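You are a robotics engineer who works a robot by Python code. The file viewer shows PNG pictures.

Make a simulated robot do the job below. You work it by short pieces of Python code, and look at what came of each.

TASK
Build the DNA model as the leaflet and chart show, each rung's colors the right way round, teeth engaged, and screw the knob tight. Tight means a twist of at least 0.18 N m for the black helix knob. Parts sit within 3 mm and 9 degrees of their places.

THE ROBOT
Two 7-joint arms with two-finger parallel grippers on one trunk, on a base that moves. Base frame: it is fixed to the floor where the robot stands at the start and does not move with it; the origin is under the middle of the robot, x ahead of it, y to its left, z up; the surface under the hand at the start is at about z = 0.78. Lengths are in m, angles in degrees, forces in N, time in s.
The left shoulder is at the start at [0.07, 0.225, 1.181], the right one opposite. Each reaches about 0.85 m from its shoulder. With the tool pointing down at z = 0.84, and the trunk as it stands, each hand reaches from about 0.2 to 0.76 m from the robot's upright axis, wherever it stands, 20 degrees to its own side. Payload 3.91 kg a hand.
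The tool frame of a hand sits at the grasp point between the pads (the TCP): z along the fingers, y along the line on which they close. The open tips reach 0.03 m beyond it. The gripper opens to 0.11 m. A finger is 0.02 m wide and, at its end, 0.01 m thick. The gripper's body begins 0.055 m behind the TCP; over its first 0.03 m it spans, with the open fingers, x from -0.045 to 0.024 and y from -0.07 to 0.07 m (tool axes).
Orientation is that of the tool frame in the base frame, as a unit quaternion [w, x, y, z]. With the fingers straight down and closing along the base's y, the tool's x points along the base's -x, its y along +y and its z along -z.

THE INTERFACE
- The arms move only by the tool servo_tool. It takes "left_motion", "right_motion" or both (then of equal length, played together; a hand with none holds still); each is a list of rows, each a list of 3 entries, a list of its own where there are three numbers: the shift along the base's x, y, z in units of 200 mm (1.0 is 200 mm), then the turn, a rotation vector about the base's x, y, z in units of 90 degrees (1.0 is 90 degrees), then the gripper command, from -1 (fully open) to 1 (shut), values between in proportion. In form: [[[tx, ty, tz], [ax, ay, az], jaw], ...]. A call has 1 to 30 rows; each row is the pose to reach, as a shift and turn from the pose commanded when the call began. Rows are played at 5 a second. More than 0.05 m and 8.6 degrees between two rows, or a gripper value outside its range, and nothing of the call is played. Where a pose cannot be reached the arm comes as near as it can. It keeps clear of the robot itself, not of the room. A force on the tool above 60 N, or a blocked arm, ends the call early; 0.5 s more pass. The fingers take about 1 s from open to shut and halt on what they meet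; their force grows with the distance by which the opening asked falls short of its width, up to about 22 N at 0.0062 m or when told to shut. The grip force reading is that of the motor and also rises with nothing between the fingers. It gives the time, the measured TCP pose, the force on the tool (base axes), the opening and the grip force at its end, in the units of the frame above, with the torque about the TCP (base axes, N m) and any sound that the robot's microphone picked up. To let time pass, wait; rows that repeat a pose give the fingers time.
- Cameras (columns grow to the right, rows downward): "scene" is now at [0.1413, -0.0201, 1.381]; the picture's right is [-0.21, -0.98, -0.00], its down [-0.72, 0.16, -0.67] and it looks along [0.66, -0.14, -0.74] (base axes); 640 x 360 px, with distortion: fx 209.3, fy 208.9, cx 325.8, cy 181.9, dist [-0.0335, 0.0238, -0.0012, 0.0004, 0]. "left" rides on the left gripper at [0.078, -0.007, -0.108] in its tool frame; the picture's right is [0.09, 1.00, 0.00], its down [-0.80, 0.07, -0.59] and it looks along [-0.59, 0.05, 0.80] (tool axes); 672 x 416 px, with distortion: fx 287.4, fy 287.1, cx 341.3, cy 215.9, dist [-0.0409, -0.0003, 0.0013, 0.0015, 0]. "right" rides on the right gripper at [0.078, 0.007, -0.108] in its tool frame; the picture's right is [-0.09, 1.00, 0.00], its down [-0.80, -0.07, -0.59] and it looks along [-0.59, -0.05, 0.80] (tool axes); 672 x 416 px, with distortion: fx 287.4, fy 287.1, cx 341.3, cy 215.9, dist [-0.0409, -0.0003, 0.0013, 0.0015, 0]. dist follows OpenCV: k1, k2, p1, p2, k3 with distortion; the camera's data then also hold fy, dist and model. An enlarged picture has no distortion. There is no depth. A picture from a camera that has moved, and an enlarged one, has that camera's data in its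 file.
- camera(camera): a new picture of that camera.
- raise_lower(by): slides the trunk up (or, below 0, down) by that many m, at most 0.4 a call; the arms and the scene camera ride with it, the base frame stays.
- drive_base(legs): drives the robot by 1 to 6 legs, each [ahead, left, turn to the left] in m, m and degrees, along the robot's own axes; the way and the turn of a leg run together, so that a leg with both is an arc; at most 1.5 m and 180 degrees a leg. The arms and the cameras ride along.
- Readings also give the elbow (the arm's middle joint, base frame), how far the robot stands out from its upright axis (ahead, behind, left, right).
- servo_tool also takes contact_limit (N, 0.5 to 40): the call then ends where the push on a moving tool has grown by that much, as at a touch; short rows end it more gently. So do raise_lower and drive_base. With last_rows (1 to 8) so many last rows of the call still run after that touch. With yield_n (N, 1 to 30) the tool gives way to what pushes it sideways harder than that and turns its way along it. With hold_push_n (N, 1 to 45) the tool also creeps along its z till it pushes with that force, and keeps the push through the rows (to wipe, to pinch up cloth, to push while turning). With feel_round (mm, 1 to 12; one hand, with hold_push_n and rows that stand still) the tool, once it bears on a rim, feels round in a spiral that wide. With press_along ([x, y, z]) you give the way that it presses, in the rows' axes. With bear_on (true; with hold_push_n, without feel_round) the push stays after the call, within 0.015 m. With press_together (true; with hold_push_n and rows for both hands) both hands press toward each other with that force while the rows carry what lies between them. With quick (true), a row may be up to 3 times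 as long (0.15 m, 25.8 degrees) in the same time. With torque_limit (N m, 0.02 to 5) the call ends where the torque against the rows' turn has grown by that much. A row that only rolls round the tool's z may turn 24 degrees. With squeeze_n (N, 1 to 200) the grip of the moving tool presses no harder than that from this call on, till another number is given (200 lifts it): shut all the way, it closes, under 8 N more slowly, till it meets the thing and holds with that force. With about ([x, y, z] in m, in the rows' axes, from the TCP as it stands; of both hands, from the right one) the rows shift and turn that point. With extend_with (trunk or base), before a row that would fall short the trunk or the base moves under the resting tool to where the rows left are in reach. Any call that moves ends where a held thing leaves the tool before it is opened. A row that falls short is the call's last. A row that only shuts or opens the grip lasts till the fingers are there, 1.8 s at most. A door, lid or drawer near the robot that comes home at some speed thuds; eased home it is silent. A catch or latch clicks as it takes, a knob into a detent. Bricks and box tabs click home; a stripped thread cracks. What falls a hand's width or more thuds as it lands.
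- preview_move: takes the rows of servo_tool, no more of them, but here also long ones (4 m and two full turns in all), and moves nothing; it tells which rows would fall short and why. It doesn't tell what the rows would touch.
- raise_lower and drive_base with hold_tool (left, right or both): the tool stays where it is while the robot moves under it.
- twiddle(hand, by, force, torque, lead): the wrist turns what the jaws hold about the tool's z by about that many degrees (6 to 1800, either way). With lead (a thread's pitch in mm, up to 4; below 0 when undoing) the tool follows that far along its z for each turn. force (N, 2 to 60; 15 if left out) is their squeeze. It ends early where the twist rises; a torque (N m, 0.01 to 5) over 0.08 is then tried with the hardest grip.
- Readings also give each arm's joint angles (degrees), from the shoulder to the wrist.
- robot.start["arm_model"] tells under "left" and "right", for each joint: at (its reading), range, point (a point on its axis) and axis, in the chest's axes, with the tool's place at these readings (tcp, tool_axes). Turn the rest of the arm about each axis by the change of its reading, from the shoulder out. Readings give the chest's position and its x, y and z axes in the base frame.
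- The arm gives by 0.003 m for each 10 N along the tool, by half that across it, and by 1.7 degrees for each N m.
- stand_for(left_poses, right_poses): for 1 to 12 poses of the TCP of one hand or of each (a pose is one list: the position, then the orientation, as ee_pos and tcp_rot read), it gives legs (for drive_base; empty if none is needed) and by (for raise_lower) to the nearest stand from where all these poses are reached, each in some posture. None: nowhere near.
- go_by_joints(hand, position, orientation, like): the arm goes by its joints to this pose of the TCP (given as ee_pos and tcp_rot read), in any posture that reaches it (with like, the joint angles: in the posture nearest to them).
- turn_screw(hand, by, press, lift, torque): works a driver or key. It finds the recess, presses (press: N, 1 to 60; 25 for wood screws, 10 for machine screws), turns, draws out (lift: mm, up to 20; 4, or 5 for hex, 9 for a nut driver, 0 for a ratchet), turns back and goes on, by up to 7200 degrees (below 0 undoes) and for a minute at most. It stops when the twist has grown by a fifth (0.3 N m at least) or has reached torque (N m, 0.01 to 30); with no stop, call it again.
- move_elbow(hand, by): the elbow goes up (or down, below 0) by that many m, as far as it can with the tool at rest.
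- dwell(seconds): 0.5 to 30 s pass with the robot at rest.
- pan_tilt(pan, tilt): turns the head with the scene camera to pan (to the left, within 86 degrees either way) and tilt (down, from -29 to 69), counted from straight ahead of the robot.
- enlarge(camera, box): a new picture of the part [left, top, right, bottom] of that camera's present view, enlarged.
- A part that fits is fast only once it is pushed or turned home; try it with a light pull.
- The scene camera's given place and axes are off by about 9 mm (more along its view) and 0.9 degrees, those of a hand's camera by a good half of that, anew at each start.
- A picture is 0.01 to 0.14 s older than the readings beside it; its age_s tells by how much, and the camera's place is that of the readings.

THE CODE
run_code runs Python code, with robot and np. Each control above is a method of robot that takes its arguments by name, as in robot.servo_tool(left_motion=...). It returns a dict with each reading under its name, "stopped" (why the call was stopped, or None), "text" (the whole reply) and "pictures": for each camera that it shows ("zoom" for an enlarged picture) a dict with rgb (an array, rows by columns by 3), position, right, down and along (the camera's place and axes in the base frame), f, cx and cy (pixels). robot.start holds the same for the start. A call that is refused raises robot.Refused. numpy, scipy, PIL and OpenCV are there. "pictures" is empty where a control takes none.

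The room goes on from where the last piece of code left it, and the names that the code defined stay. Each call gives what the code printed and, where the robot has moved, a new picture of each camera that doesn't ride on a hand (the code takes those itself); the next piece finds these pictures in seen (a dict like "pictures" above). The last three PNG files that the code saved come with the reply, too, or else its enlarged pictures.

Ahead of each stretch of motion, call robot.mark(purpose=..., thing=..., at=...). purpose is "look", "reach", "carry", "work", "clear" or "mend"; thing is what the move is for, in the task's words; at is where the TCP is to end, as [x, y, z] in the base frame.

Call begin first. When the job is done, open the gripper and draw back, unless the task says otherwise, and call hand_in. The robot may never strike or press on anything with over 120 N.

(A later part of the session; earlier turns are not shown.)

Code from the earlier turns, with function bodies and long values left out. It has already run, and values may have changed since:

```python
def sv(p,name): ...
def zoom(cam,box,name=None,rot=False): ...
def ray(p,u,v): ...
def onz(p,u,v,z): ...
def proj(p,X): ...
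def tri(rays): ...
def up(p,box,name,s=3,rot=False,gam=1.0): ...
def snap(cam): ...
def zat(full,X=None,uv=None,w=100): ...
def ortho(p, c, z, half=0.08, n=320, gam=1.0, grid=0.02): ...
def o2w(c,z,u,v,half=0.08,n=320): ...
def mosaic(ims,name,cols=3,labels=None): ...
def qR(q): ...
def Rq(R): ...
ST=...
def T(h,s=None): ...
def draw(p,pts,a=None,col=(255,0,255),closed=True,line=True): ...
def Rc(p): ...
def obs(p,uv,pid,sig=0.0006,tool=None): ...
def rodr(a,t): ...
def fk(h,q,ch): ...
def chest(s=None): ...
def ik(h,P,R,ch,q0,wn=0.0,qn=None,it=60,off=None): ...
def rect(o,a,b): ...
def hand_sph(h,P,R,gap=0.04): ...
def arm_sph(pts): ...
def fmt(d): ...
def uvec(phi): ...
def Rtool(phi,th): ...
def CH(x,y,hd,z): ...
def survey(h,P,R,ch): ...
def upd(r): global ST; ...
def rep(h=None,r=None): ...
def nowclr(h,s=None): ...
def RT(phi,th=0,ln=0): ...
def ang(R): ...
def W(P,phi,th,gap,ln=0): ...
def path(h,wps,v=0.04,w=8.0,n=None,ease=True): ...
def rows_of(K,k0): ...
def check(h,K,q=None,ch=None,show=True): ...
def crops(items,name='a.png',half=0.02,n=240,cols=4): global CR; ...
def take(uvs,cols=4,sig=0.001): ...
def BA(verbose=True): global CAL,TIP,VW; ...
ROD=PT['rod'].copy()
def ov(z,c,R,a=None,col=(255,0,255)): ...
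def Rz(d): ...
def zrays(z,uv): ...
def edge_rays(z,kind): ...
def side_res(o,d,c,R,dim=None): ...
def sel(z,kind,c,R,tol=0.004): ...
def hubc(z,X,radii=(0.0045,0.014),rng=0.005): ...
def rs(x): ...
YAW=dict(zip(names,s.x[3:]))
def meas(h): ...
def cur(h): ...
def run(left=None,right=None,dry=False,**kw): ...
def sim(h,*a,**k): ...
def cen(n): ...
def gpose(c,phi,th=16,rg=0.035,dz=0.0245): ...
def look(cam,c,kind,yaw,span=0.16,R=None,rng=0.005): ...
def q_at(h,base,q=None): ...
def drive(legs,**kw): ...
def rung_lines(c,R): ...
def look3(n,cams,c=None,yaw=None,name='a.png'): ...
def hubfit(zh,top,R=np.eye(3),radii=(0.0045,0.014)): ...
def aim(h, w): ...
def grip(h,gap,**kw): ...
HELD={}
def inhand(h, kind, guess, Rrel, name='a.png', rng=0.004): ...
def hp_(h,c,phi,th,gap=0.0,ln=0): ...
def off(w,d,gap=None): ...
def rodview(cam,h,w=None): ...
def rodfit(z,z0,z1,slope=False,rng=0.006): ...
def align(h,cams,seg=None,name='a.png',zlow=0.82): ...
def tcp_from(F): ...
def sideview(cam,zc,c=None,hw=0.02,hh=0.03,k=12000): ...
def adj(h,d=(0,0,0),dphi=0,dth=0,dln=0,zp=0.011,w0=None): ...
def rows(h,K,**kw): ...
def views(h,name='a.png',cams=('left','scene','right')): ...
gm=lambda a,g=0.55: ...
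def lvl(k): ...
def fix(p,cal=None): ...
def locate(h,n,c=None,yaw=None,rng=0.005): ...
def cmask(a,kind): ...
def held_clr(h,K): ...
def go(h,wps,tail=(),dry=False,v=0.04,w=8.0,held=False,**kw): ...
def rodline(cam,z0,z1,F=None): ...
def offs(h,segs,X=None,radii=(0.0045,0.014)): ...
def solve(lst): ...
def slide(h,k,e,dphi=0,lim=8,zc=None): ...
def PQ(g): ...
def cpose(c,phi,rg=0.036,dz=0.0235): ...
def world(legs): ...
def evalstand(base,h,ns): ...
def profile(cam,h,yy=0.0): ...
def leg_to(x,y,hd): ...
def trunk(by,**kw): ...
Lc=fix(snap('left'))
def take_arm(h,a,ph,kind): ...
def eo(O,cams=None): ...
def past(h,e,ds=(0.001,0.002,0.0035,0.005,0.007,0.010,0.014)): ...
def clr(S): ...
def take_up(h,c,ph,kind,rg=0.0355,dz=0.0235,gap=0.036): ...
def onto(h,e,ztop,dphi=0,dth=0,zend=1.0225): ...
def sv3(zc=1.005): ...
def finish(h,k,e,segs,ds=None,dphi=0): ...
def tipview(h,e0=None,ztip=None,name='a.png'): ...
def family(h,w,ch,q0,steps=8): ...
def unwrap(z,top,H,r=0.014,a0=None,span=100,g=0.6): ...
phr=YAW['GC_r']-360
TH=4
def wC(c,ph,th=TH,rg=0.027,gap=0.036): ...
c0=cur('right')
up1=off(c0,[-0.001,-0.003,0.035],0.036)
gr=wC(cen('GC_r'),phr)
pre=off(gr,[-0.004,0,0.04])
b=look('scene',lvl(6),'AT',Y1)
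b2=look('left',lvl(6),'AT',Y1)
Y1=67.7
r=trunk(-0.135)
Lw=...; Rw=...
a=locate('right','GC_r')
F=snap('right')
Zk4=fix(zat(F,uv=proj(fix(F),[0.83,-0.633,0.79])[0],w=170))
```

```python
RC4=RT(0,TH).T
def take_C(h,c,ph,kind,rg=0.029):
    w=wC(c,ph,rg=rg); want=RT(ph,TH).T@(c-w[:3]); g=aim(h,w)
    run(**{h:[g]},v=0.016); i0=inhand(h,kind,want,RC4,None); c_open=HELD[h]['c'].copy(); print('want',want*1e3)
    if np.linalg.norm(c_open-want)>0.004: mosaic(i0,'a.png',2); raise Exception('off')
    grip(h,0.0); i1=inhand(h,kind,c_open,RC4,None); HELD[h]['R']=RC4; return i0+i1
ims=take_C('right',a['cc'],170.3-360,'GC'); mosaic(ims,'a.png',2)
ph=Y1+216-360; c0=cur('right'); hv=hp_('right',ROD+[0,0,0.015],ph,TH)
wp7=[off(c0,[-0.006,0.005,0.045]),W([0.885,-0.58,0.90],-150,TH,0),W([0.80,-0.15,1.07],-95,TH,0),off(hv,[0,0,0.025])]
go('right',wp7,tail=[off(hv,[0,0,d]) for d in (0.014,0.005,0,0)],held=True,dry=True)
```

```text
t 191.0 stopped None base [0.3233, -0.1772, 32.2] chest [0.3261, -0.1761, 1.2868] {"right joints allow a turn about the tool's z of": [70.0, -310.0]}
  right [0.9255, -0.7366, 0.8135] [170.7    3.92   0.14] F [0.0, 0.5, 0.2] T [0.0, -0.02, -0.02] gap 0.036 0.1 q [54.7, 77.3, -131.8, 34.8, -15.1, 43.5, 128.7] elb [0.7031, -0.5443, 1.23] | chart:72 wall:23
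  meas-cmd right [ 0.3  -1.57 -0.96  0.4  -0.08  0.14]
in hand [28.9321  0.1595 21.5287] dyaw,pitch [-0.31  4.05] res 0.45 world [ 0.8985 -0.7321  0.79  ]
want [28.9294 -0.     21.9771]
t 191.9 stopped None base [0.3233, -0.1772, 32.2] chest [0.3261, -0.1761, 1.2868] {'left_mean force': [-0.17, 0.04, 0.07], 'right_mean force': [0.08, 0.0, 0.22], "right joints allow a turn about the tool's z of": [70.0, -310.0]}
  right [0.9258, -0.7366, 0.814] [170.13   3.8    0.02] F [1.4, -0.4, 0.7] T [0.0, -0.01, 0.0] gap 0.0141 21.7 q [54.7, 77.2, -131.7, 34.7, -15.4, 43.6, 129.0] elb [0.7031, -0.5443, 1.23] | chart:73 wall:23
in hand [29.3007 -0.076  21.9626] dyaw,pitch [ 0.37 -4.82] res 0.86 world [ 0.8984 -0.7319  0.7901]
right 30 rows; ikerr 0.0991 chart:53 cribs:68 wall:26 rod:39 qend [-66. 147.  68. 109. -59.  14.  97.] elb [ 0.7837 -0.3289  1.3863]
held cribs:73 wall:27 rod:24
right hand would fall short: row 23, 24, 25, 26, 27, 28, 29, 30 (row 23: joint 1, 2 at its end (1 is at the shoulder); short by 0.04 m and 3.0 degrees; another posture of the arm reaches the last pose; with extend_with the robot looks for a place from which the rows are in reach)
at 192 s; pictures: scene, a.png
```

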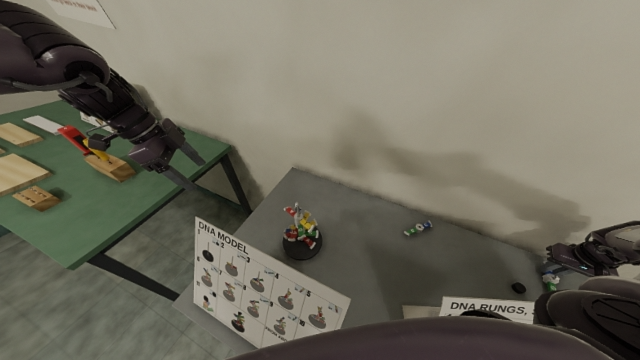

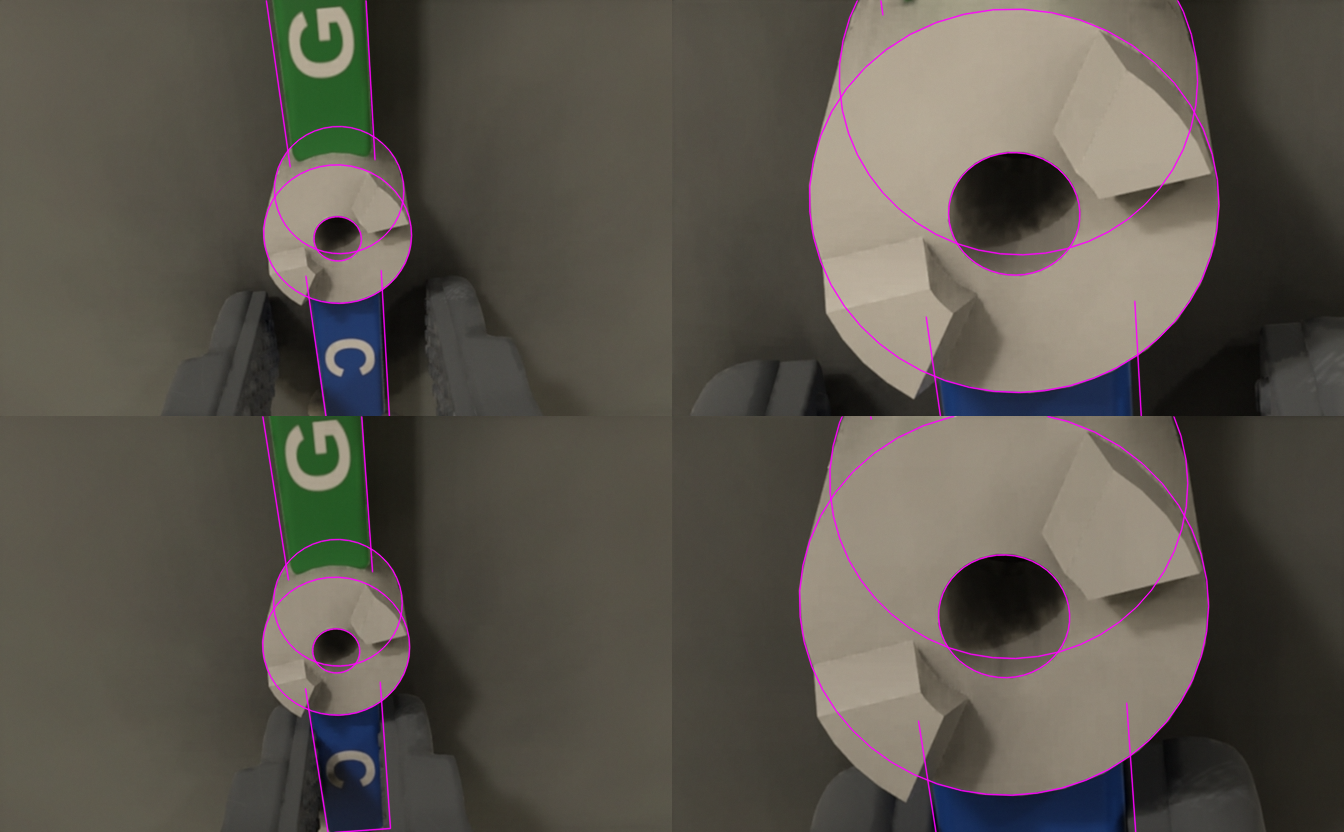

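```python
tl=[off(hv,[0,0,d]) for d in (0.014,0.005,0,0)]
cands=[[off(c0,[-0.006,0.005,0.045]),W([0.895,-0.62,1.03],-150,TH,0),W([0.84,-0.2,1.09],-100,TH,0),off(hv,[0,0,0.025])],
[off(c0,[-0.006,0.005,0.045]),W([0.915,-0.6,0.99],-150,TH,0),W([0.88,-0.25,1.08],-105,TH,0),off(hv,[0,0,0.025])]]
for w in cands:
    go('right',w,tail=tl,held=True,dry=True); q=np.array(ST['right_joint angles']);Q=[]
    for k in path('right',w): q=check('right',[k],q,show=False);Q.append(q.round())
    print(np.array(Q)[::3])
```

```text
right 31 rows; ikerr 0.0991 chart:46 wall:27 rod:39 qend [-66. 147.  68. 109. -59.  14.  97.] elb [ 0.7837 -0.3289  1.3863]
held wall:27 rod:24
right hand would fall short: row 12, 13, 14, 15, 16 (row 12: joint 1, 2 at its end (1 is at the shoulder); short by 0.004 m and 0.0 degrees; another posture of the arm reaches the last pose; with extend_with the robot looks for a place from which the rows are in reach)
[[  66.   81. -136.   39.  -24.   41.  121.]
 [ 105.  101. -117.   55.  -74.    5.   75.]
 [  81.  107.  -85.   75.  -84.    5.   64.]
 [  64.  109.  -67.   98.  -84.   10.   67.]
 [  40.  105.  -38.  112.  -84.   12.   75.]
 [ -16.  110.   17.  118.  -76.   17.   87.]
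 [ -35.  131.   34.  117.  -61.   24.   98.]
 [ -51.  147.   52.  109.  -61.   25.  101.]
 [ -66.  147.   71.  107.  -67.   16.   96.]]
right 31 rows; ikerr 0.0991 chart:53 wall:27 rod:39 qend [-66. 147.  68. 109. -59.  14.  97.] elb [ 0.7837 -0.3289  1.3863]
held wall:28 rod:24
right hand would fall short: row 12, 13, 14, 15, 16 (row 12: joint 1, 2 at its end (1 is at the shoulder); short by 0.013 m and 1.0 degrees; another posture of the arm reaches the last pose; with extend_with the robot looks for a place from which the rows are in reach)
[[  66.   81. -136.   39.  -24.   41.  122.]
 [ 104.   99. -122.   56.  -70.    9.   76.]
 [ 106.  104. -108.   73.  -83.   -1.   64.]
 [  71.  102.  -74.   93.  -84.    5.   68.]
 [  15.   99.  -15.  105.  -84.   10.   75.]
 [ -26.  117.   21.  112.  -70.   20.   86.]
 [ -41.  134.   35.  111.  -60.   24.   94.]
 [ -56.  147.   55.  104.  -65.   23.   97.]
 [ -66.  147.   71.  106.  -67.   16.   96.]]
at 192 s; pictures: scene
```

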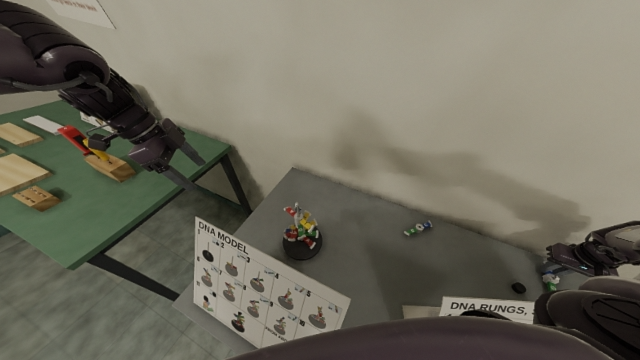

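```python
cands=[[off(c0,[-0.006,0.005,0.04]),W([0.885,-0.55,0.87],-150,TH,0),W([0.86,-0.22,0.92],-110,TH,0),W([0.81,-0.05,1.07],-88,TH,0),off(hv,[0,0,0.025])]]
for w in cands:
    go('right',w,tail=tl,held=True,dry=True,v=0.044); q=np.array(ST['right_joint angles']);Q=[]
    for k in path('right',w): q=check('right',[k],q,show=False);Q.append(q.round())
    print(np.array(Q)[::3])
```

```text
right 29 rows; ikerr 0.0001 chart:66 cribs:64 wall:27 rod:39 qend [ 105.   10. -106.   83.  -75.   17.   92.] elb [ 0.7625 -0.2047  1.3606]
held cribs:67 wall:27 rod:24
every row is in reach
[[  66.   81. -136.   39.  -24.   41.  122.]
 [  96.   98. -129.   67.  -54.   12.   86.]
 [  95.  101. -124.   87.  -58.    1.   76.]
 [  96.   93. -123.  100.  -60.   -4.   80.]
 [  97.   78. -122.  106.  -61.   -5.   87.]
 [  99.   61. -118.  106.  -66.   -2.   92.]
 [ 107.   50. -111.  107.  -75.    8.   94.]
 [ 109.   32. -106.   99.  -78.   15.   94.]
 [ 108.   12. -105.   85.  -77.   18.   92.]]
at 192 s; pictures: scene
```

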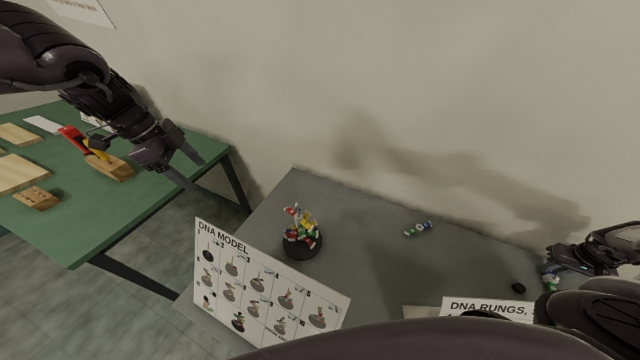

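```python
print(rodline('scene',0.962,0.996))
robot.mark(purpose='carry',thing='rung 7 (C-G) onto the rod',at=hp_('right',lvl(7),ph,TH)[:3].tolist())
r=go('right',cands[0],tail=tl,v=0.044)
i1=inhand('right','GC',HELD['right']['c'],RC4,None); HELD['right']['R']=RC4
O=offs('right',{'scene':(0.962,0.992)})
mosaic([i1[1],rodview('left','right')[1],rodview('scene','right')[1]],'a.png',2)
mosaic([sideview('left',1.01,hh=0.035)[0],sideview('scene',1.01,hh=0.035)[0]],'c.png',2)
```

```text
(array([-0.5348,  0.845 ,  0.    ]), array([-0.2622, -2.1021,  4.0109]), np.float64(0.979), np.float64(0.046136985629108285))
right 29 rows; ikerr 0.0001 chart:66 cribs:64 wall:27 rod:39 qend [ 105.   10. -106.   83.  -75.   17.   92.] elb [ 0.7625 -0.2047  1.3606]
every row is in reach
t 198.8 stopped None base [0.3233, -0.1772, 32.2] chest [0.3262, -0.1728, 1.2859] {"right joints allow a turn about the tool's z of": [80.0, -290.0]}
  right [0.7431, 0.0966, 1.0514] [-76.35   4.17  -0.07] F [0.2, 0.0, -0.6] T [-0.03, -0.02, 0.01] gap 0.0141 21.9 q [110.6, 9.9, -111.8, 86.9, -68.4, 20.7, 96.1] elb [0.7555, -0.2065, 1.3851] | rod:37
  meas-cmd [ 1.04 -1.54 -0.16 -0.05  0.17 -0.07]
in hand [29.2073 -0.1283 22.0875] dyaw,pitch [0.98 1.95] res 0.14 world [0.7497 0.0699 1.0272]
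scene n [-0.53  0.85] rod [-0.31  3.34  4.04] res 0.048 offset plumb -2.78, by line -2.98
at 199 s; pictures: scene, a.png, c.png
```

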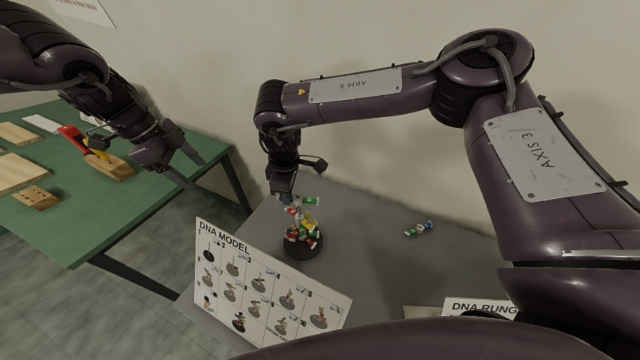

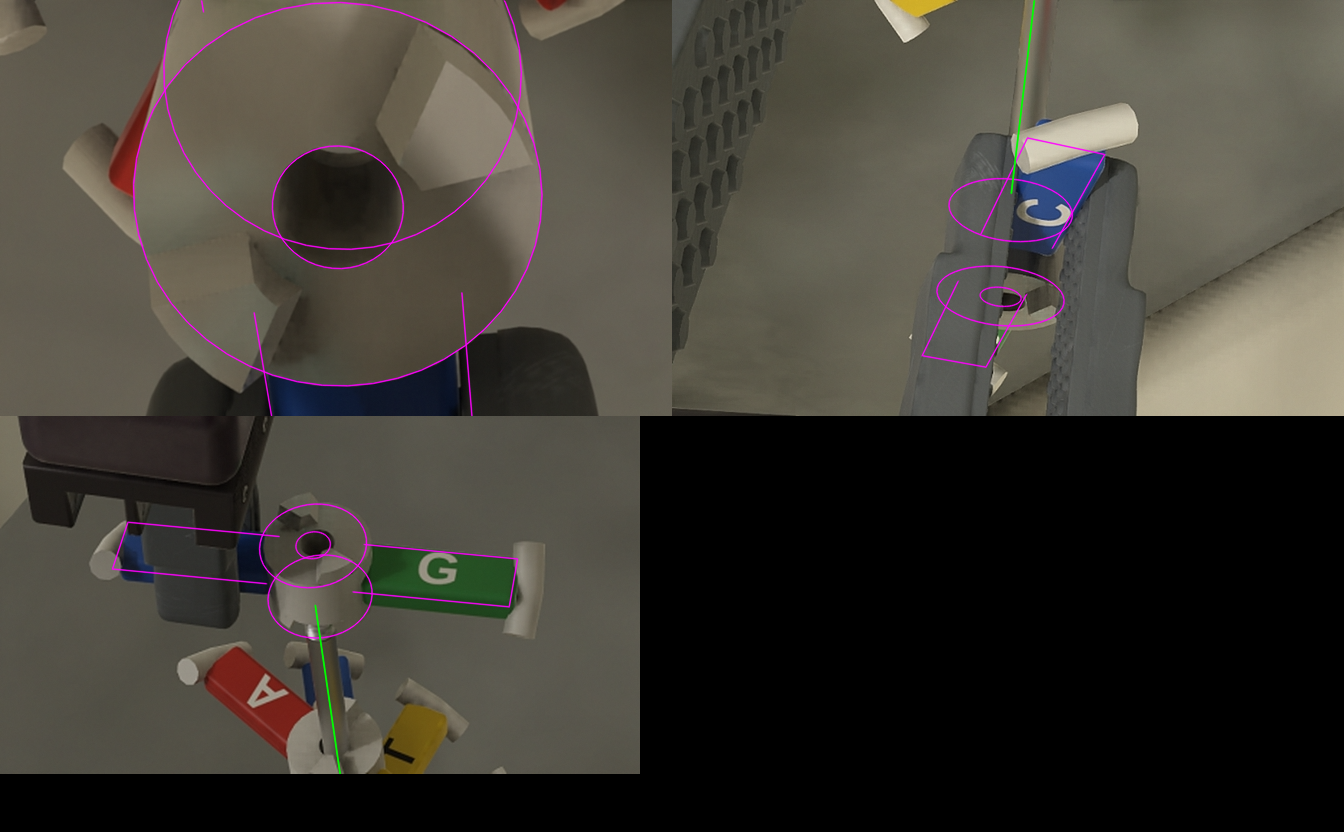

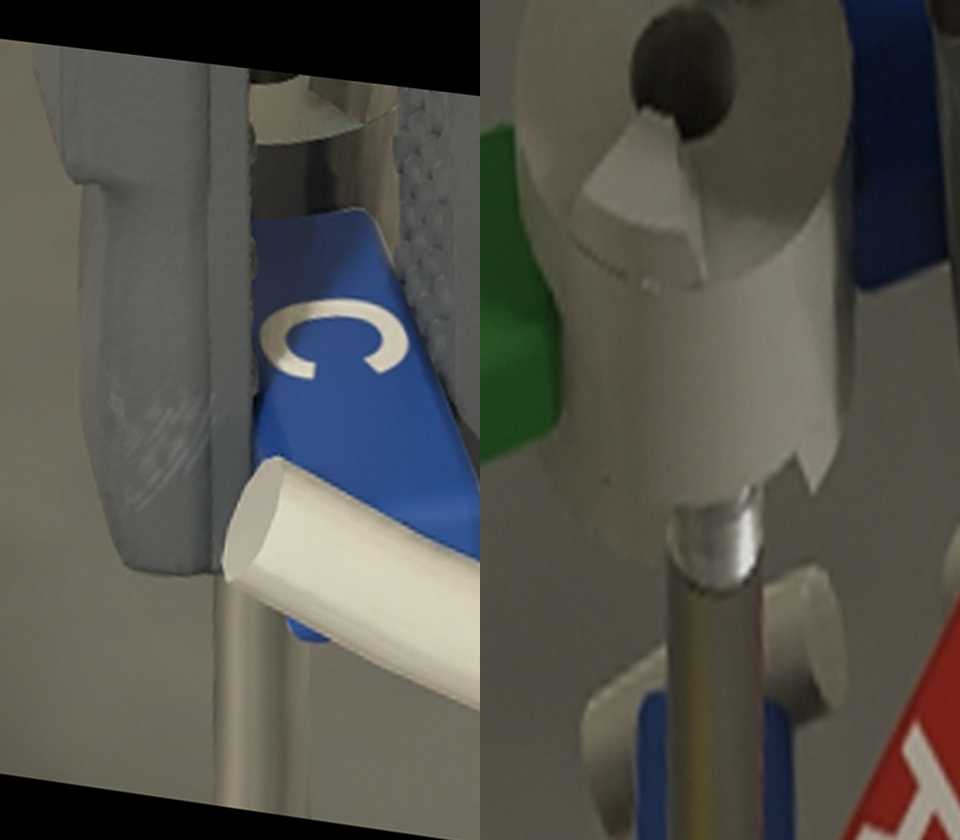

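```python
print(rodline('left',0.962,0.99))
O=offs('right',{'left':(0.962,0.99)})
mosaic([gm(sideview('left',1.038,hh=0.012,k=24000)[0],0.7)],'a.png',1)
```

```text
(array([ 0.9147,  0.4041, -0.    ]), array([1.7481, 1.5125, 3.9606]), np.float64(0.976), np.float64(0.08098855232171287))
left n [0.91 0.4 ] rod [1.75 2.12 3.96] res 0.087 offset plumb -0.33, by line -0.46
at 199 s; pictures: a.png
```

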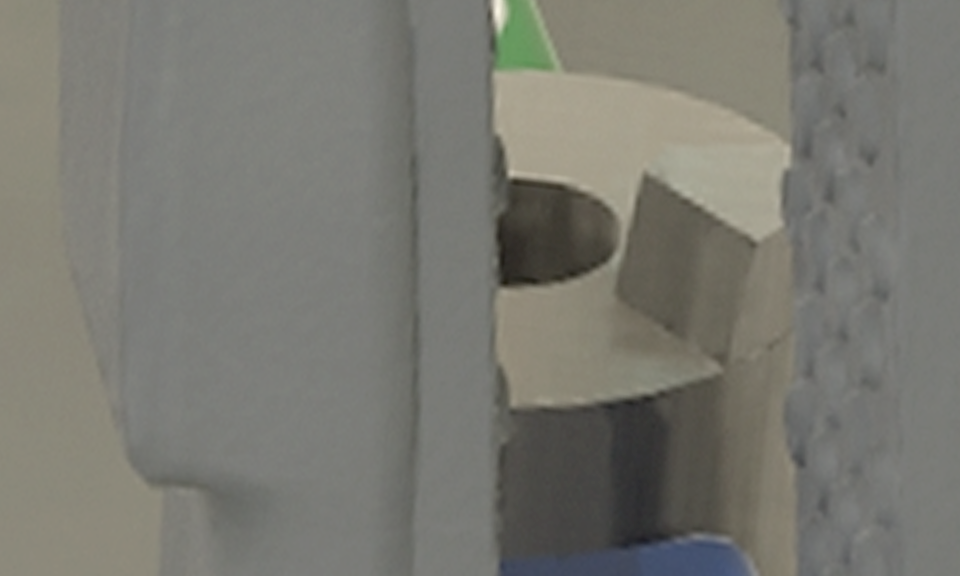

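```python
nS=np.array([-0.5348,0.845,0]); nL=O['left'][0]
e=solve([(nS,-2.6),(nL,-0.42)])
r=onto('right',e*0.87,1.0385,dphi=-0.3)
O=offs('right',{'scene':(0.962,0.985)}); print(rodline('left',0.952,0.975))
mosaic([gm(sideview('left',0.995,hh=0.035)[0],0.8),sideview('scene',1.0,hh=0.035)[0]],'c.png',2)
O2=offs('right',{'left':(0.952,0.975)})
e=tipview('right')
```

```text
e [ 0.7034 -2.6317]
t 200.2 stopped None base [0.3233, -0.1772, 32.2] chest [0.3262, -0.1726, 1.2859] {"right joints allow a turn about the tool's z of": [80.0, -290.0]}
  right [0.7423, 0.0972, 1.0348] [-76.35   4.17  -0.07] F [-0.2, 0.2, -0.6] T [-0.02, -0.01, 0.02] gap 0.0141 22.1 q [108.6, 9.3, -112.5, 86.3, -67.2, 19.0, 96.2] elb [0.7588, -0.2075, 1.3735] | rod:25
scene n [-0.52  0.85] rod [-0.31  0.94  4.08] res 0.045 offset plumb -0.30, by line -0.35
(array([ 0.9148,  0.404 , -0.    ]), array([1.7315, 3.0393, 4.0106]), np.float64(0.9634999999999999), np.float64(0.048158272385639744))
left n [0.91 0.4 ] rod [1.72 1.74 4.01] res 0.043 offset plumb -0.79, by line -0.89
in hand [29.1717 -0.1537 22.1978] dyaw,pitch [0.97 1.79] res 0.16 world [0.7489 0.0705 1.0105]
hub-tip [ 0.0417 -0.8333] top z 1.0215398376088236
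at 200 s; pictures: scene, c.png, a.png
```

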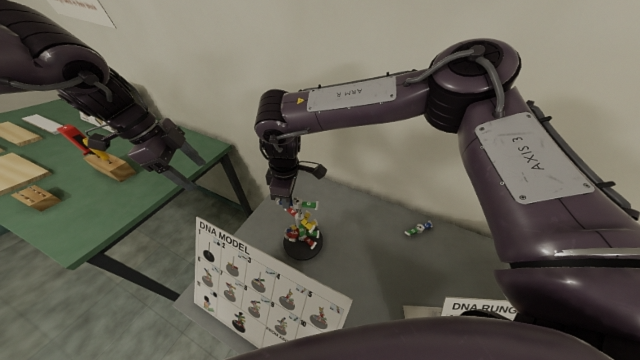

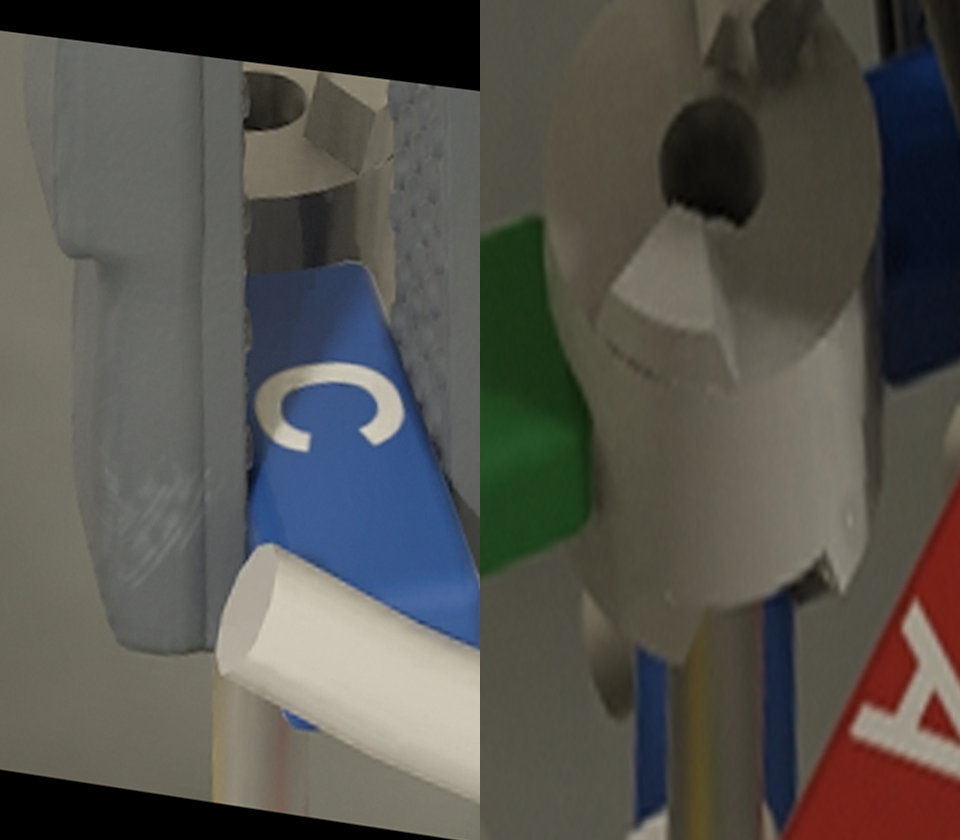

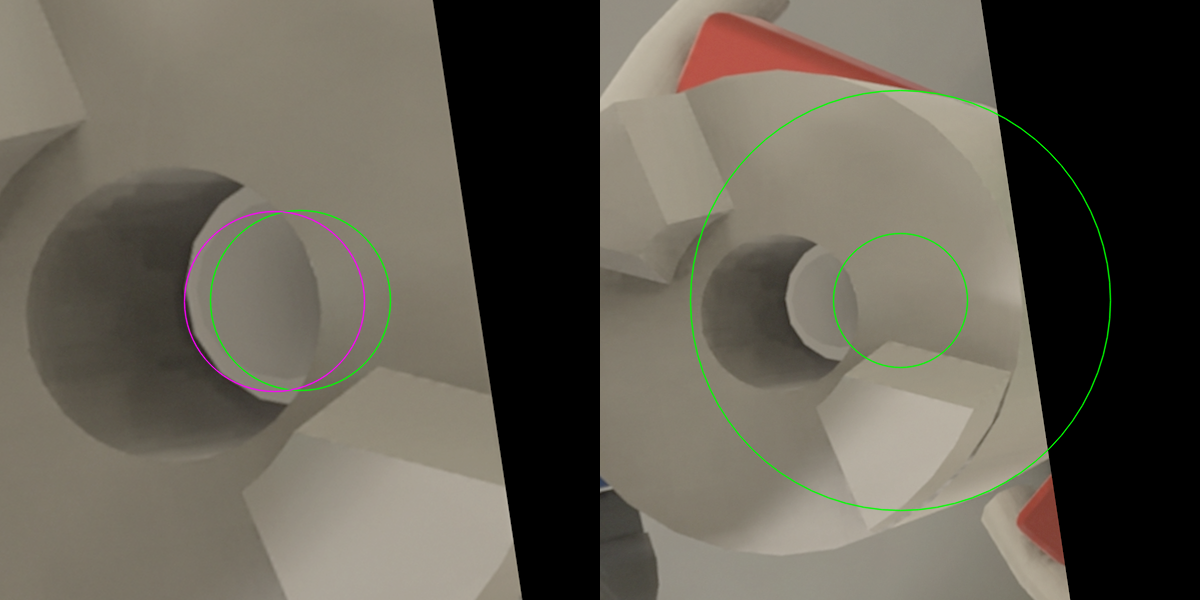

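```python
def finish2(h,k,e,dphi=0):
    r=past(h,e)
    if not r['stopped']:
        f=np.array(r[h+'_ft_force']); f[2]=0
        r=slide(h,k,np.clip(-f*0.00025,-0.0005,0.0005)*(np.abs(f)>1),dphi); zc=lvl(k)[2]-0.014
        mosaic([gm(sideview('left',zc,hh=0.025)[0],0.8),gm(sideview('scene',zc-0.005,hh=0.025)[0],0.7),rodview('scene',h)[0]['rgb'][:,80:560]],'a.png',3)
    else: sv3()
    return r
r=finish2('right',7,[-0.00047,-0.0006,0],dphi=-0.3)
```

```text
t 202.0 stopped stopped in row 6 (right hand): the force on the tool changed by as much as was asked; the commanded pose now lies on the row's line, as far along as the tool got base [0.3233, -0.1772, 32.2] chest [0.3263, -0.1729, 1.2858] {"right joints allow a turn about the tool's z of": [80.0, -290.0], 'stopped in row 6 (right hand)': "the force on the tool changed by as much as was asked; the commanded pose now lies on the row's line, as far along as the tool got"}
  right [0.7432, 0.0996, 1.0289] [-76.35   4.17  -0.07] F [-0.3, -0.9, -0.3] T [-0.02, 0.0, -0.01] gap 0.0141 21.9 q [108.0, 9.0, -112.6, 85.7, -67.1, 18.7, 95.9] elb [0.7589, -0.2028, 1.3707] | rod:23 stack:77
at 202 s; pictures: scene, a.png
```

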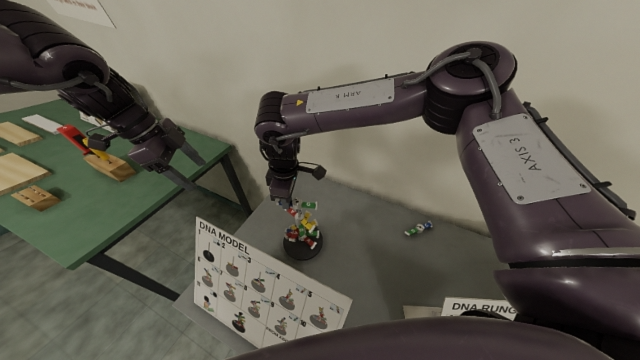

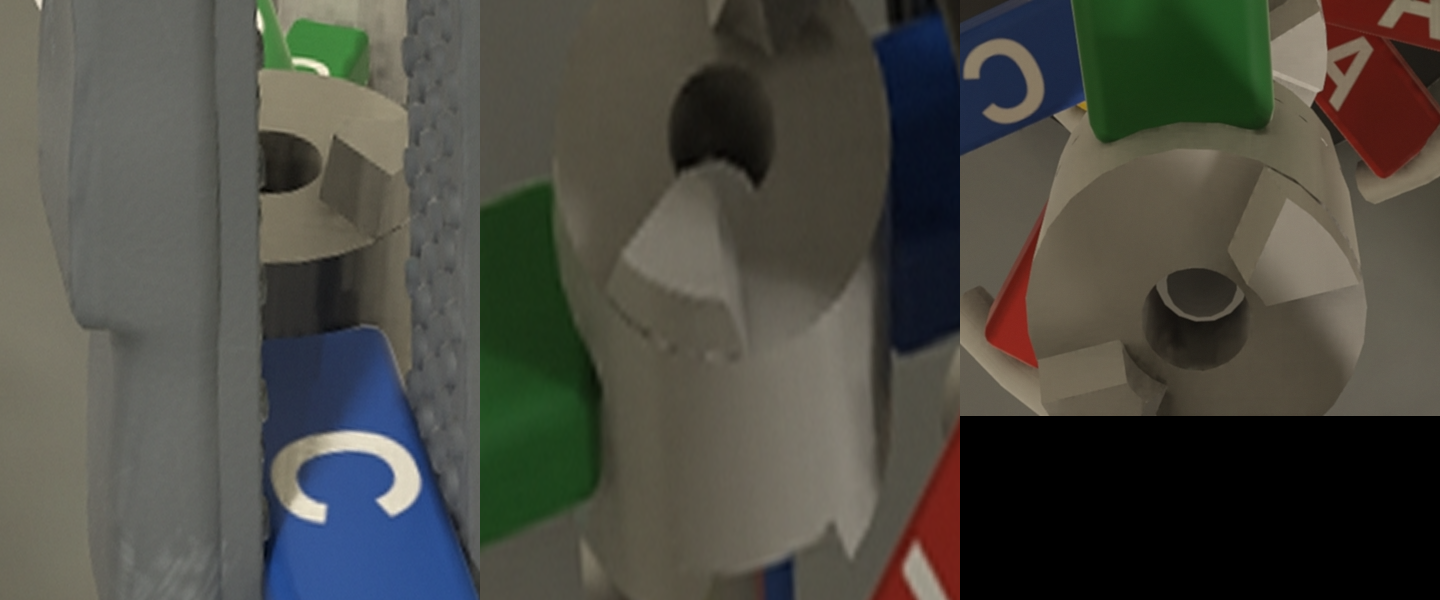

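```python
O=offs('right',{'scene':(0.96,0.978),'left':(0.95,0.968)})
mosaic([gm(sideview('left',0.993,hh=0.035)[0],0.8),sideview('scene',0.997,hh=0.035)[0]],'c.png',2)
e=tipview('right')
```

```text
scene n [-0.53  0.85] rod [-0.23 -2.53  4.05] res 0.04 offset plumb 0.39, by line 0.51
left n [0.91 0.4 ] rod [ 1.78 -2.84  4.02] res 0.027 offset plumb 0.53, by line 0.69
in hand [29.049  -0.1988 22.1259] dyaw,pitch [0.97 1.07] res 0.14 world [0.7498 0.073  1.0047]
hub-tip [0.625  1.5417] top z 1.0157204192893228
at 202 s; pictures: c.png, a.png
```

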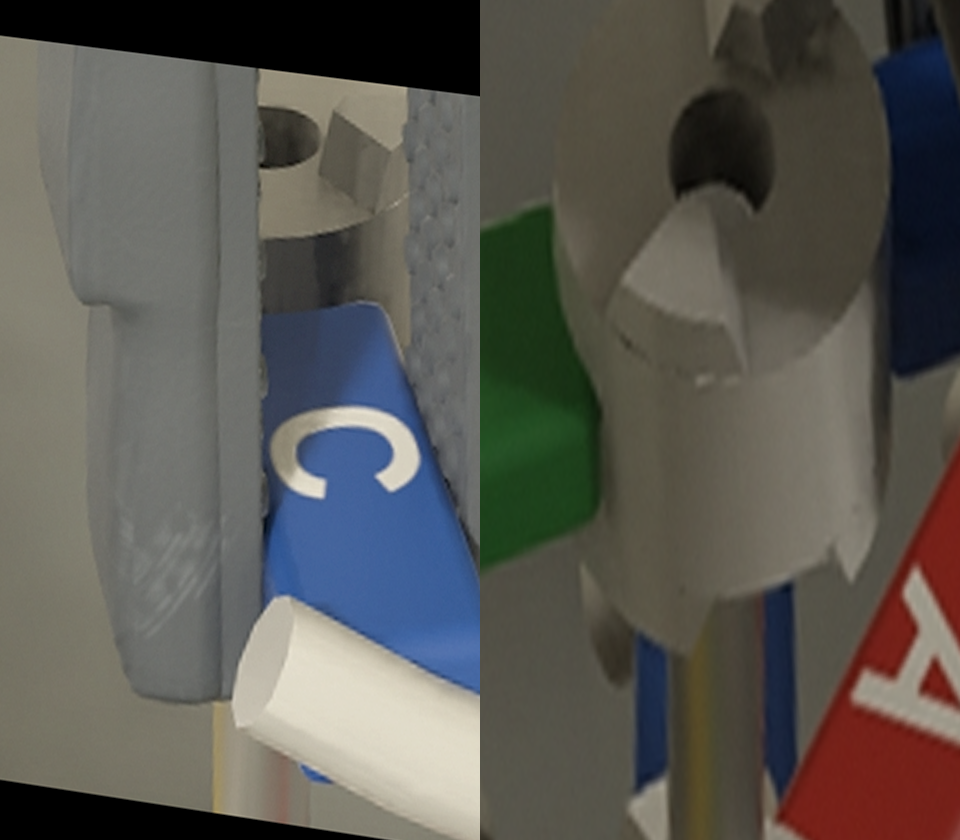

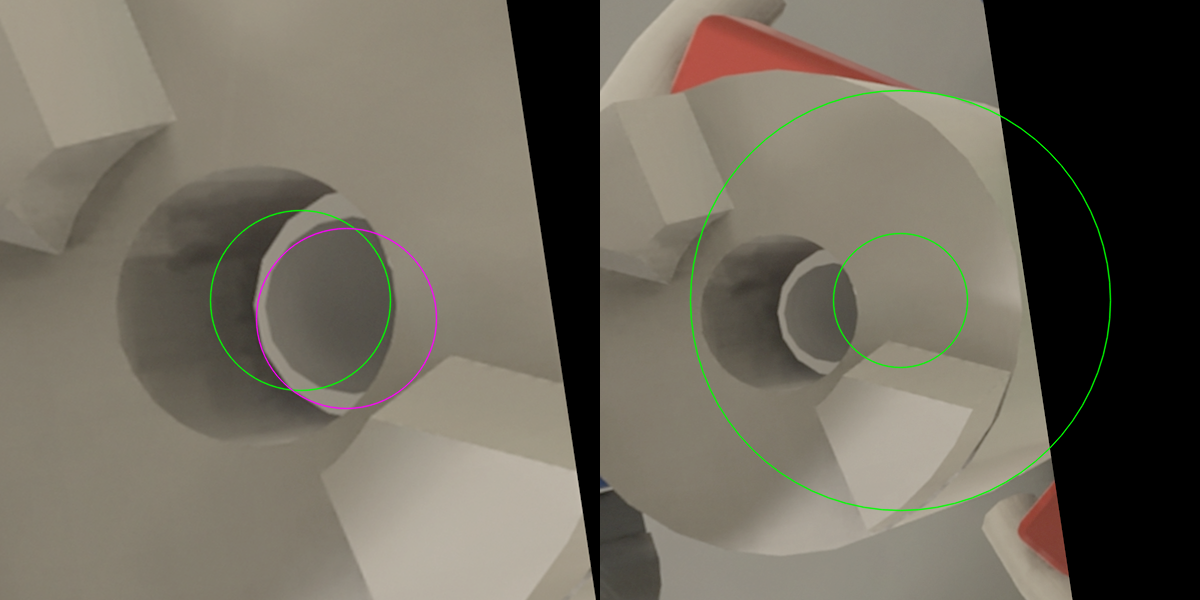

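```python
def retry(h,k,e,dphi=0):
    r=past(h,e,(-0.0005,-0.0005,0.0005,0.0015,0.003,0.006,0.010))
    if not r['stopped']:
        f=np.array(r[h+'_ft_force']); f[2]=0
        r=slide(h,k,np.clip(-f*0.00025,-0.0005,0.0005)*(np.abs(f)>1),dphi); zc=lvl(k)[2]-0.014
        mosaic([gm(sideview('left',zc,hh=0.025)[0],0.8),gm(sideview('scene',zc-0.005,hh=0.025)[0],0.7),rodview('scene',h)[0]['rgb'][:,80:560]],'a.png',3)
    else: sv3()
    return r
r=retry('right',7,[0.00018,0.0007,0],dphi=-0.3)
```

```text
t 203.7 stopped None base [0.3233, -0.1772, 32.2] chest [0.3261, -0.1727, 1.2859] {"right joints allow a turn about the tool's z of": [80.0, -290.0]}
  right [0.7428, 0.0991, 1.0206] [-76.35   4.17  -0.07] F [-1.1, -0.9, -0.1] T [-0.02, 0.04, -0.01] gap 0.0141 21.5 q [107.0, 8.9, -113.1, 85.5, -66.5, 17.7, 95.8] elb [0.7581, -0.2024, 1.3636] | rod:19 stack:69
t 205.7 stopped None base [0.3233, -0.1772, 32.2] chest [0.3263, -0.1727, 1.2859] {"right joints allow a turn about the tool's z of": [80.0, -290.0]}
  right [0.7421, 0.0998, 0.9838] [-76.83   4.17  -0.09] F [0.5, -0.4, -0.5] T [-0.05, 0.0, 0.0] gap 0.0141 22.3 q [102.6, 8.0, -114.8, 83.9, -64.1, 14.3, 95.7] elb [0.7617, -0.1952, 1.3462] | rod:16 stack:32
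t 207.1 stopped stopped in row 5 (right hand): the force on the tool changed by as much as was asked; the commanded pose now lies on the row's line, as far along as the tool got base [0.3233, -0.1772, 32.2] chest [0.3263, -0.1728, 1.2859] {"right joints allow a turn about the tool's z of": [80.0, -290.0], 'stopped in row 5 (right hand)': "the force on the tool changed by as much as was asked; the commanded pose now lies on the row's line, as far along as the tool got"}
  right [0.7428, 0.0997, 0.9806] [-76.83   4.01  -0.11] F [-0.5, -0.8, -0.7] T [0.03, 0.0, 0.03] gap 0.0141 22.0 q [102.2, 7.9, -114.9, 83.6, -63.9, 14.0, 95.6] elb [0.7634, -0.1943, 1.3428] | rod:15 stack:29
hub centre [0.7492 0.073  0.9565] want [0.7487 0.0712 0.9548]
at 207 s; pictures: scene, a.png
```

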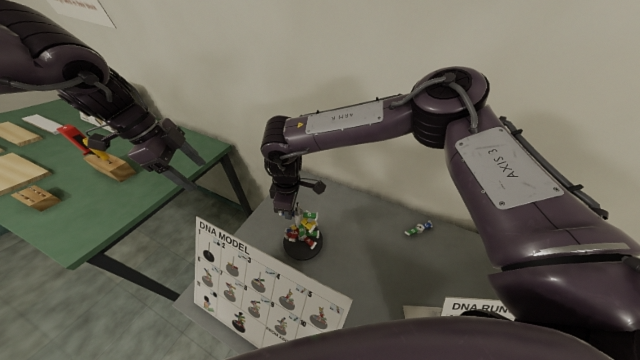

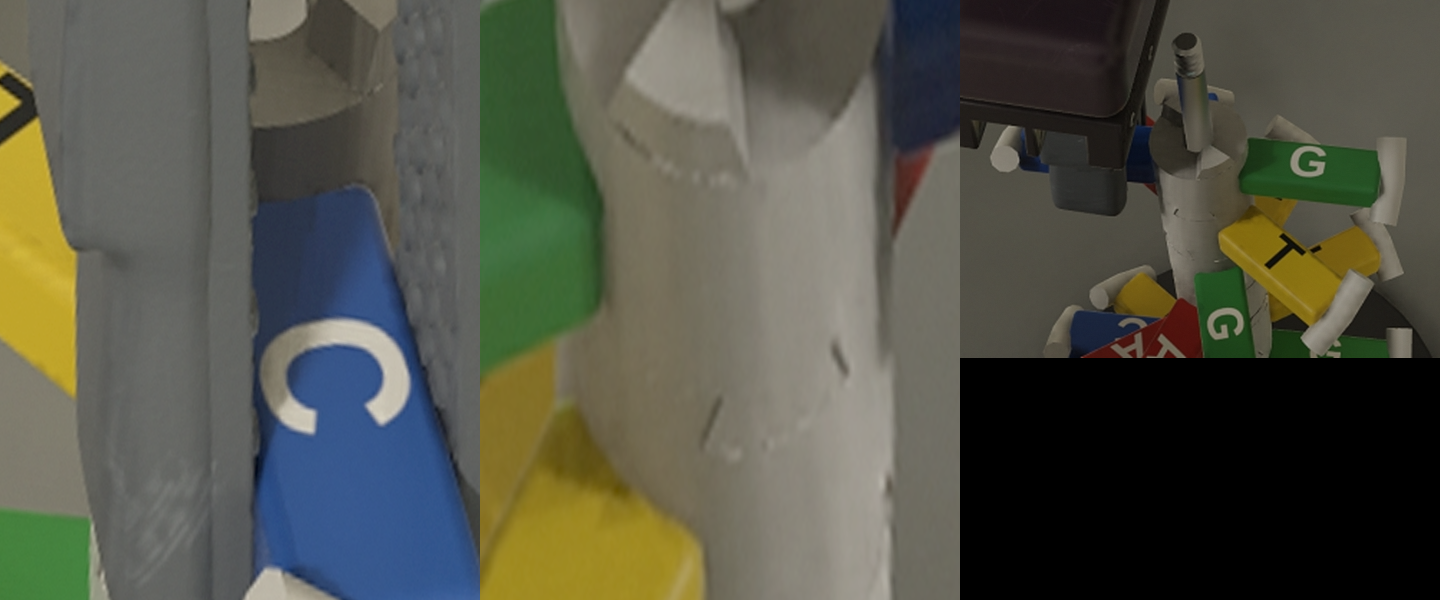

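```python
STACK=7; c0=cur('right')
robot.mark(purpose='clear',thing='rung 7',at=off(c0,[0,0,0.11])[:3].tolist())
grip('right',0.036)
r=trunk(0.11)
g2=wC(cen('GC2'),YAW['GC2'],rg=0.029); pre=off(g2,[-0.006,0,0.04])
robot.mark(purpose='reach',thing='rung 8 (C-G), by its blue arm',at=g2[:3].tolist())
w3=off(pre,[-0.03,0.01,0.015]); w3[3]-=10
r=go('right',[W([0.80,-0.07,1.075],-25,TH,0.036),W([0.87,-0.27,0.93],65,TH,0.036),w3,pre],tail=[pre],w=8.4)
if r:
    a=locate('right','GC2'); b=look('scene',lvl(7),'GC',Y1+216); b2=look('left',lvl(7),'GC',Y1+216)
    mosaic([a['im'],snap('right')['rgb'],b['im'],b2['im']],'a.png',2)
```

```text
t 207.8 stopped None base [0.3233, -0.1772, 32.2] chest [0.326, -0.1725, 1.2859] {'left_mean force': [0.17, 0.14, 0.24], 'right_mean force': [0.67, -0.71, -0.5], "right joints allow a turn about the tool's z of": [80.0, -290.0]}
  right [0.7414, 0.0996, 0.9797] [-76.83   4.03  -0.27] F [-0.1, -0.9, 0.3] T [0.03, 0.0, 0.04] gap 0.0357 0.1 q [102.2, 7.8, -114.9, 83.5, -64.0, 14.1, 95.6] elb [0.763, -0.1923, 1.3434] | rod:17 stack:15
t 209.7 stopped None base [0.3233, -0.1772, 32.2] chest [0.3264, -0.172, 1.3959] {}
  left [0.6641, 0.3026, 1.2571] [118.22  19.22   0.05] F [0.3, -0.5, -0.1] T [0.03, -0.02, 0.01] gap 0.0762 0.0 q [127.7, 42.5, -126.6, 87.1, -68.1, 42.3, 42.1] elb [0.3245, 0.3135, 1.5278] | 
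  right [0.7435, 0.1004, 1.0871] [-76.83   4.03  -0.27] F [-0.4, 0.0, 0.5] T [0.0, 0.01, 0.0] gap 0.0357 0.1 q [102.1, 7.9, -115.0, 83.6, -63.9, 14.0, 95.6] elb [0.7636, -0.1934, 1.4509] | rod:73
right 28 rows; ikerr 0.0001 wall:25 rod:68 qend [  82.   48. -147.   66.  -29.   12. -161.] elb [ 0.788  -0.4017  1.3506]
every row is in reach
t 216.3 stopped None base [0.3233, -0.1772, 32.2] chest [0.3273, -0.1737, 1.3982] {"right joints allow a turn about the tool's z of": [360.0, -10.0]}
  right [0.9559, -0.3484, 0.8548] [132.91   3.78   0.35] F [-1.1, 0.2, -0.1] T [0.02, 0.01, 0.02] gap 0.0357 0.1 q [74.4, 53.9, -128.6, 65.2, -39.5, 6.5, -171.5] elb [0.7754, -0.4332, 1.335] | wall:23
  meas-cmd [ 0.24 -3.28  2.05  0.01 -0.22  0.35]
right centre [ 0.9454 -0.327   0.7888] yaw 132.68 armdz -6.63 res 0.15 287
by size [ 0.9451 -0.3267  0.79  ]
scene centre [0.7479 0.0715 0.9548] yaw 283.05 armdz 0.12 res 0.23 228
left centre [0.7488 0.0724 0.9548] yaw 283.99 armdz -0.18 res 0.19 146
at 216 s; pictures: scene, a.png
```

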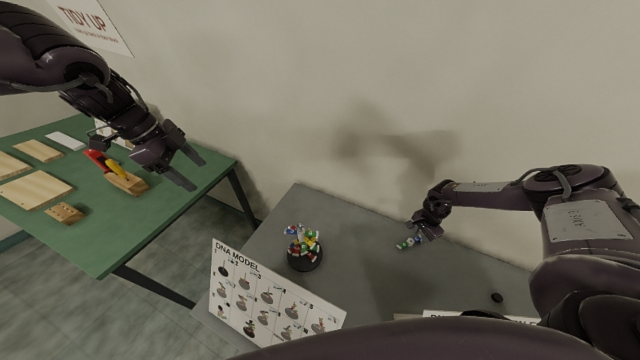

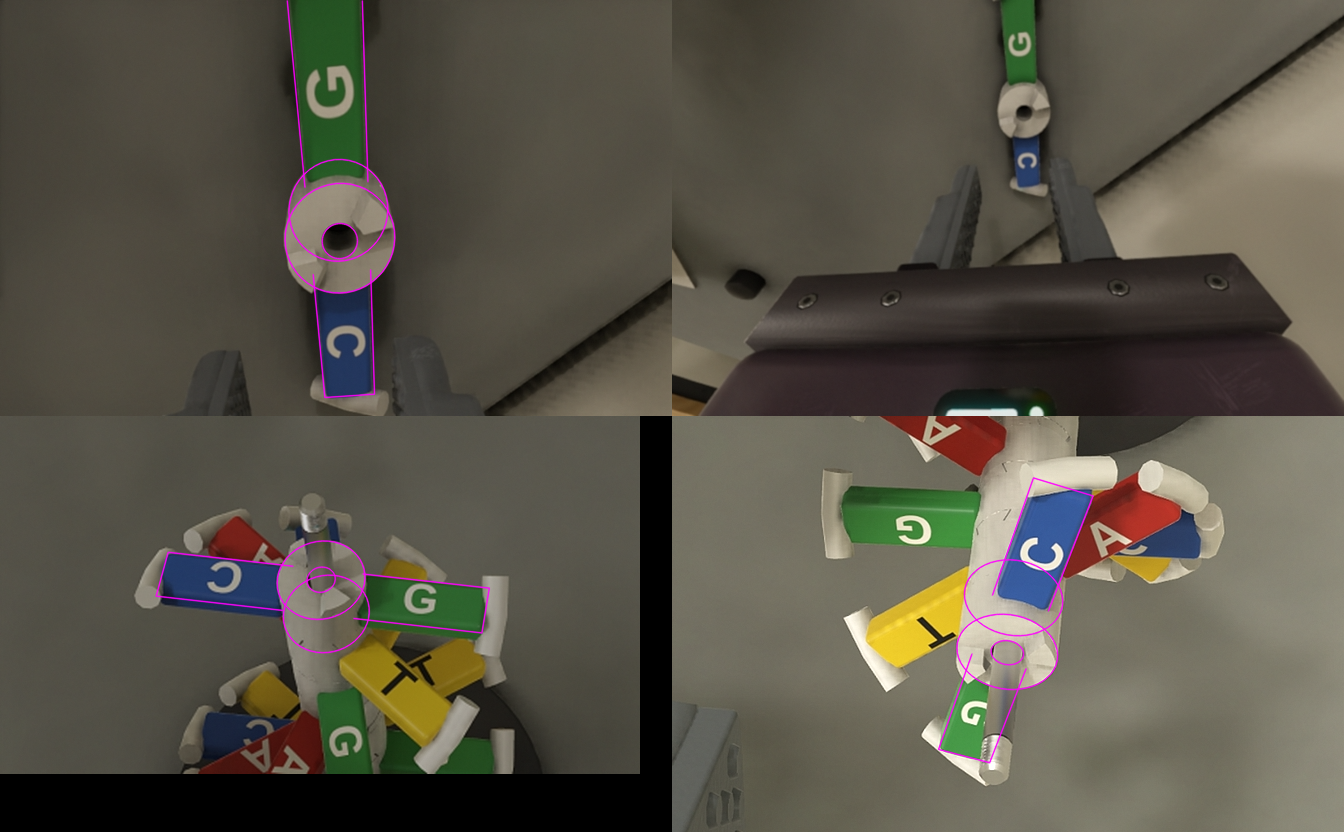

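```python
w=aim('right',wC(a['cc'],132.7,rg=0.0285)); t=robot.preview_move(right_motion=rows_of(path('right',[w],0.016),cur('right')))['text']; print(t); check('right',[w])
if 'every row' in t:
    ims=take_C('right',a['cc'],132.7,'GC',rg=0.0285); mosaic(ims,'a.png',2)
    ph=Y1+72-0.5; c0=cur('right'); hv=hp_('right',ROD+[0,0,0.015],ph,TH); tl=[off(hv,[0,0,d]) for d in (0.014,0.005,0,0)]
    wp8=[off(c0,[-0.008,0.006,0.04]),W([0.83,-0.09,1.05],134,TH,0),off(hv,[0,0,0.025])]
    go('right',wp8,tail=tl,held=True,dry=True)
```

```text
every row is in reach
right 1 rows; ikerr 0.0002 wall:17 qend [  66.   45. -128.   51.  -35.   12. -170.] elb [ 0.7758 -0.396   1.2956]
t 217.6 stopped None base [0.3233, -0.1772, 32.2] chest [0.3275, -0.1734, 1.3982] {"right joints allow a turn about the tool's z of": [360.0, -10.0]}
  right [0.9637, -0.3439, 0.8126] [132.91   3.78   0.35] F [0.1, 0.3, -0.3] T [-0.02, -0.01, -0.01] gap 0.0357 0.1 q [66.8, 46.6, -128.0, 53.5, -35.1, 10.9, -170.6] elb [0.7769, -0.4055, 1.3018] | wall:16
  meas-cmd right [ 0.47 -0.65  1.29  0.21 -0.22  0.35]
in hand [26.0908 -1.3949 22.148 ] dyaw,pitch [0.55 1.71] res 0.69 world [ 0.9458 -0.327   0.7888]
want [28.4306 -0.     22.0119]
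t 218.6 stopped None base [0.3233, -0.1772, 32.2] chest [0.3274, -0.1736, 1.3982] {'left_mean force': [-0.04, -0.14, 0.11], 'right_mean force': [0.2, 0.07, 0.0], "right joints allow a turn about the tool's z of": [360.0, -10.0]}
  right [0.9639, -0.344, 0.8123] [132.8    4.34   0.48] F [-0.7, -0.1, -1.1] T [-0.01, 0.03, 0.0] gap 0.0143 21.8 q [66.8, 46.2, -128.1, 53.3, -35.5, 10.5, -170.4] elb [0.7768, -0.4015, 1.3031] | wall:16
in hand [26.4198 -0.4637 21.8843] dyaw,pitch [-1.35 -6.83] res 0.26 world [ 0.9466 -0.3263  0.7885]
right 20 rows; ikerr 0.0001 wall:20 rod:38 stack:77 qend [  93.   11. -110.   80.  -74.    4. -128.] elb [ 0.7744 -0.2034  1.4057]
held wall:38 rod:24 stack:59
every row is in reach
at 219 s; pictures: scene, a.png
```

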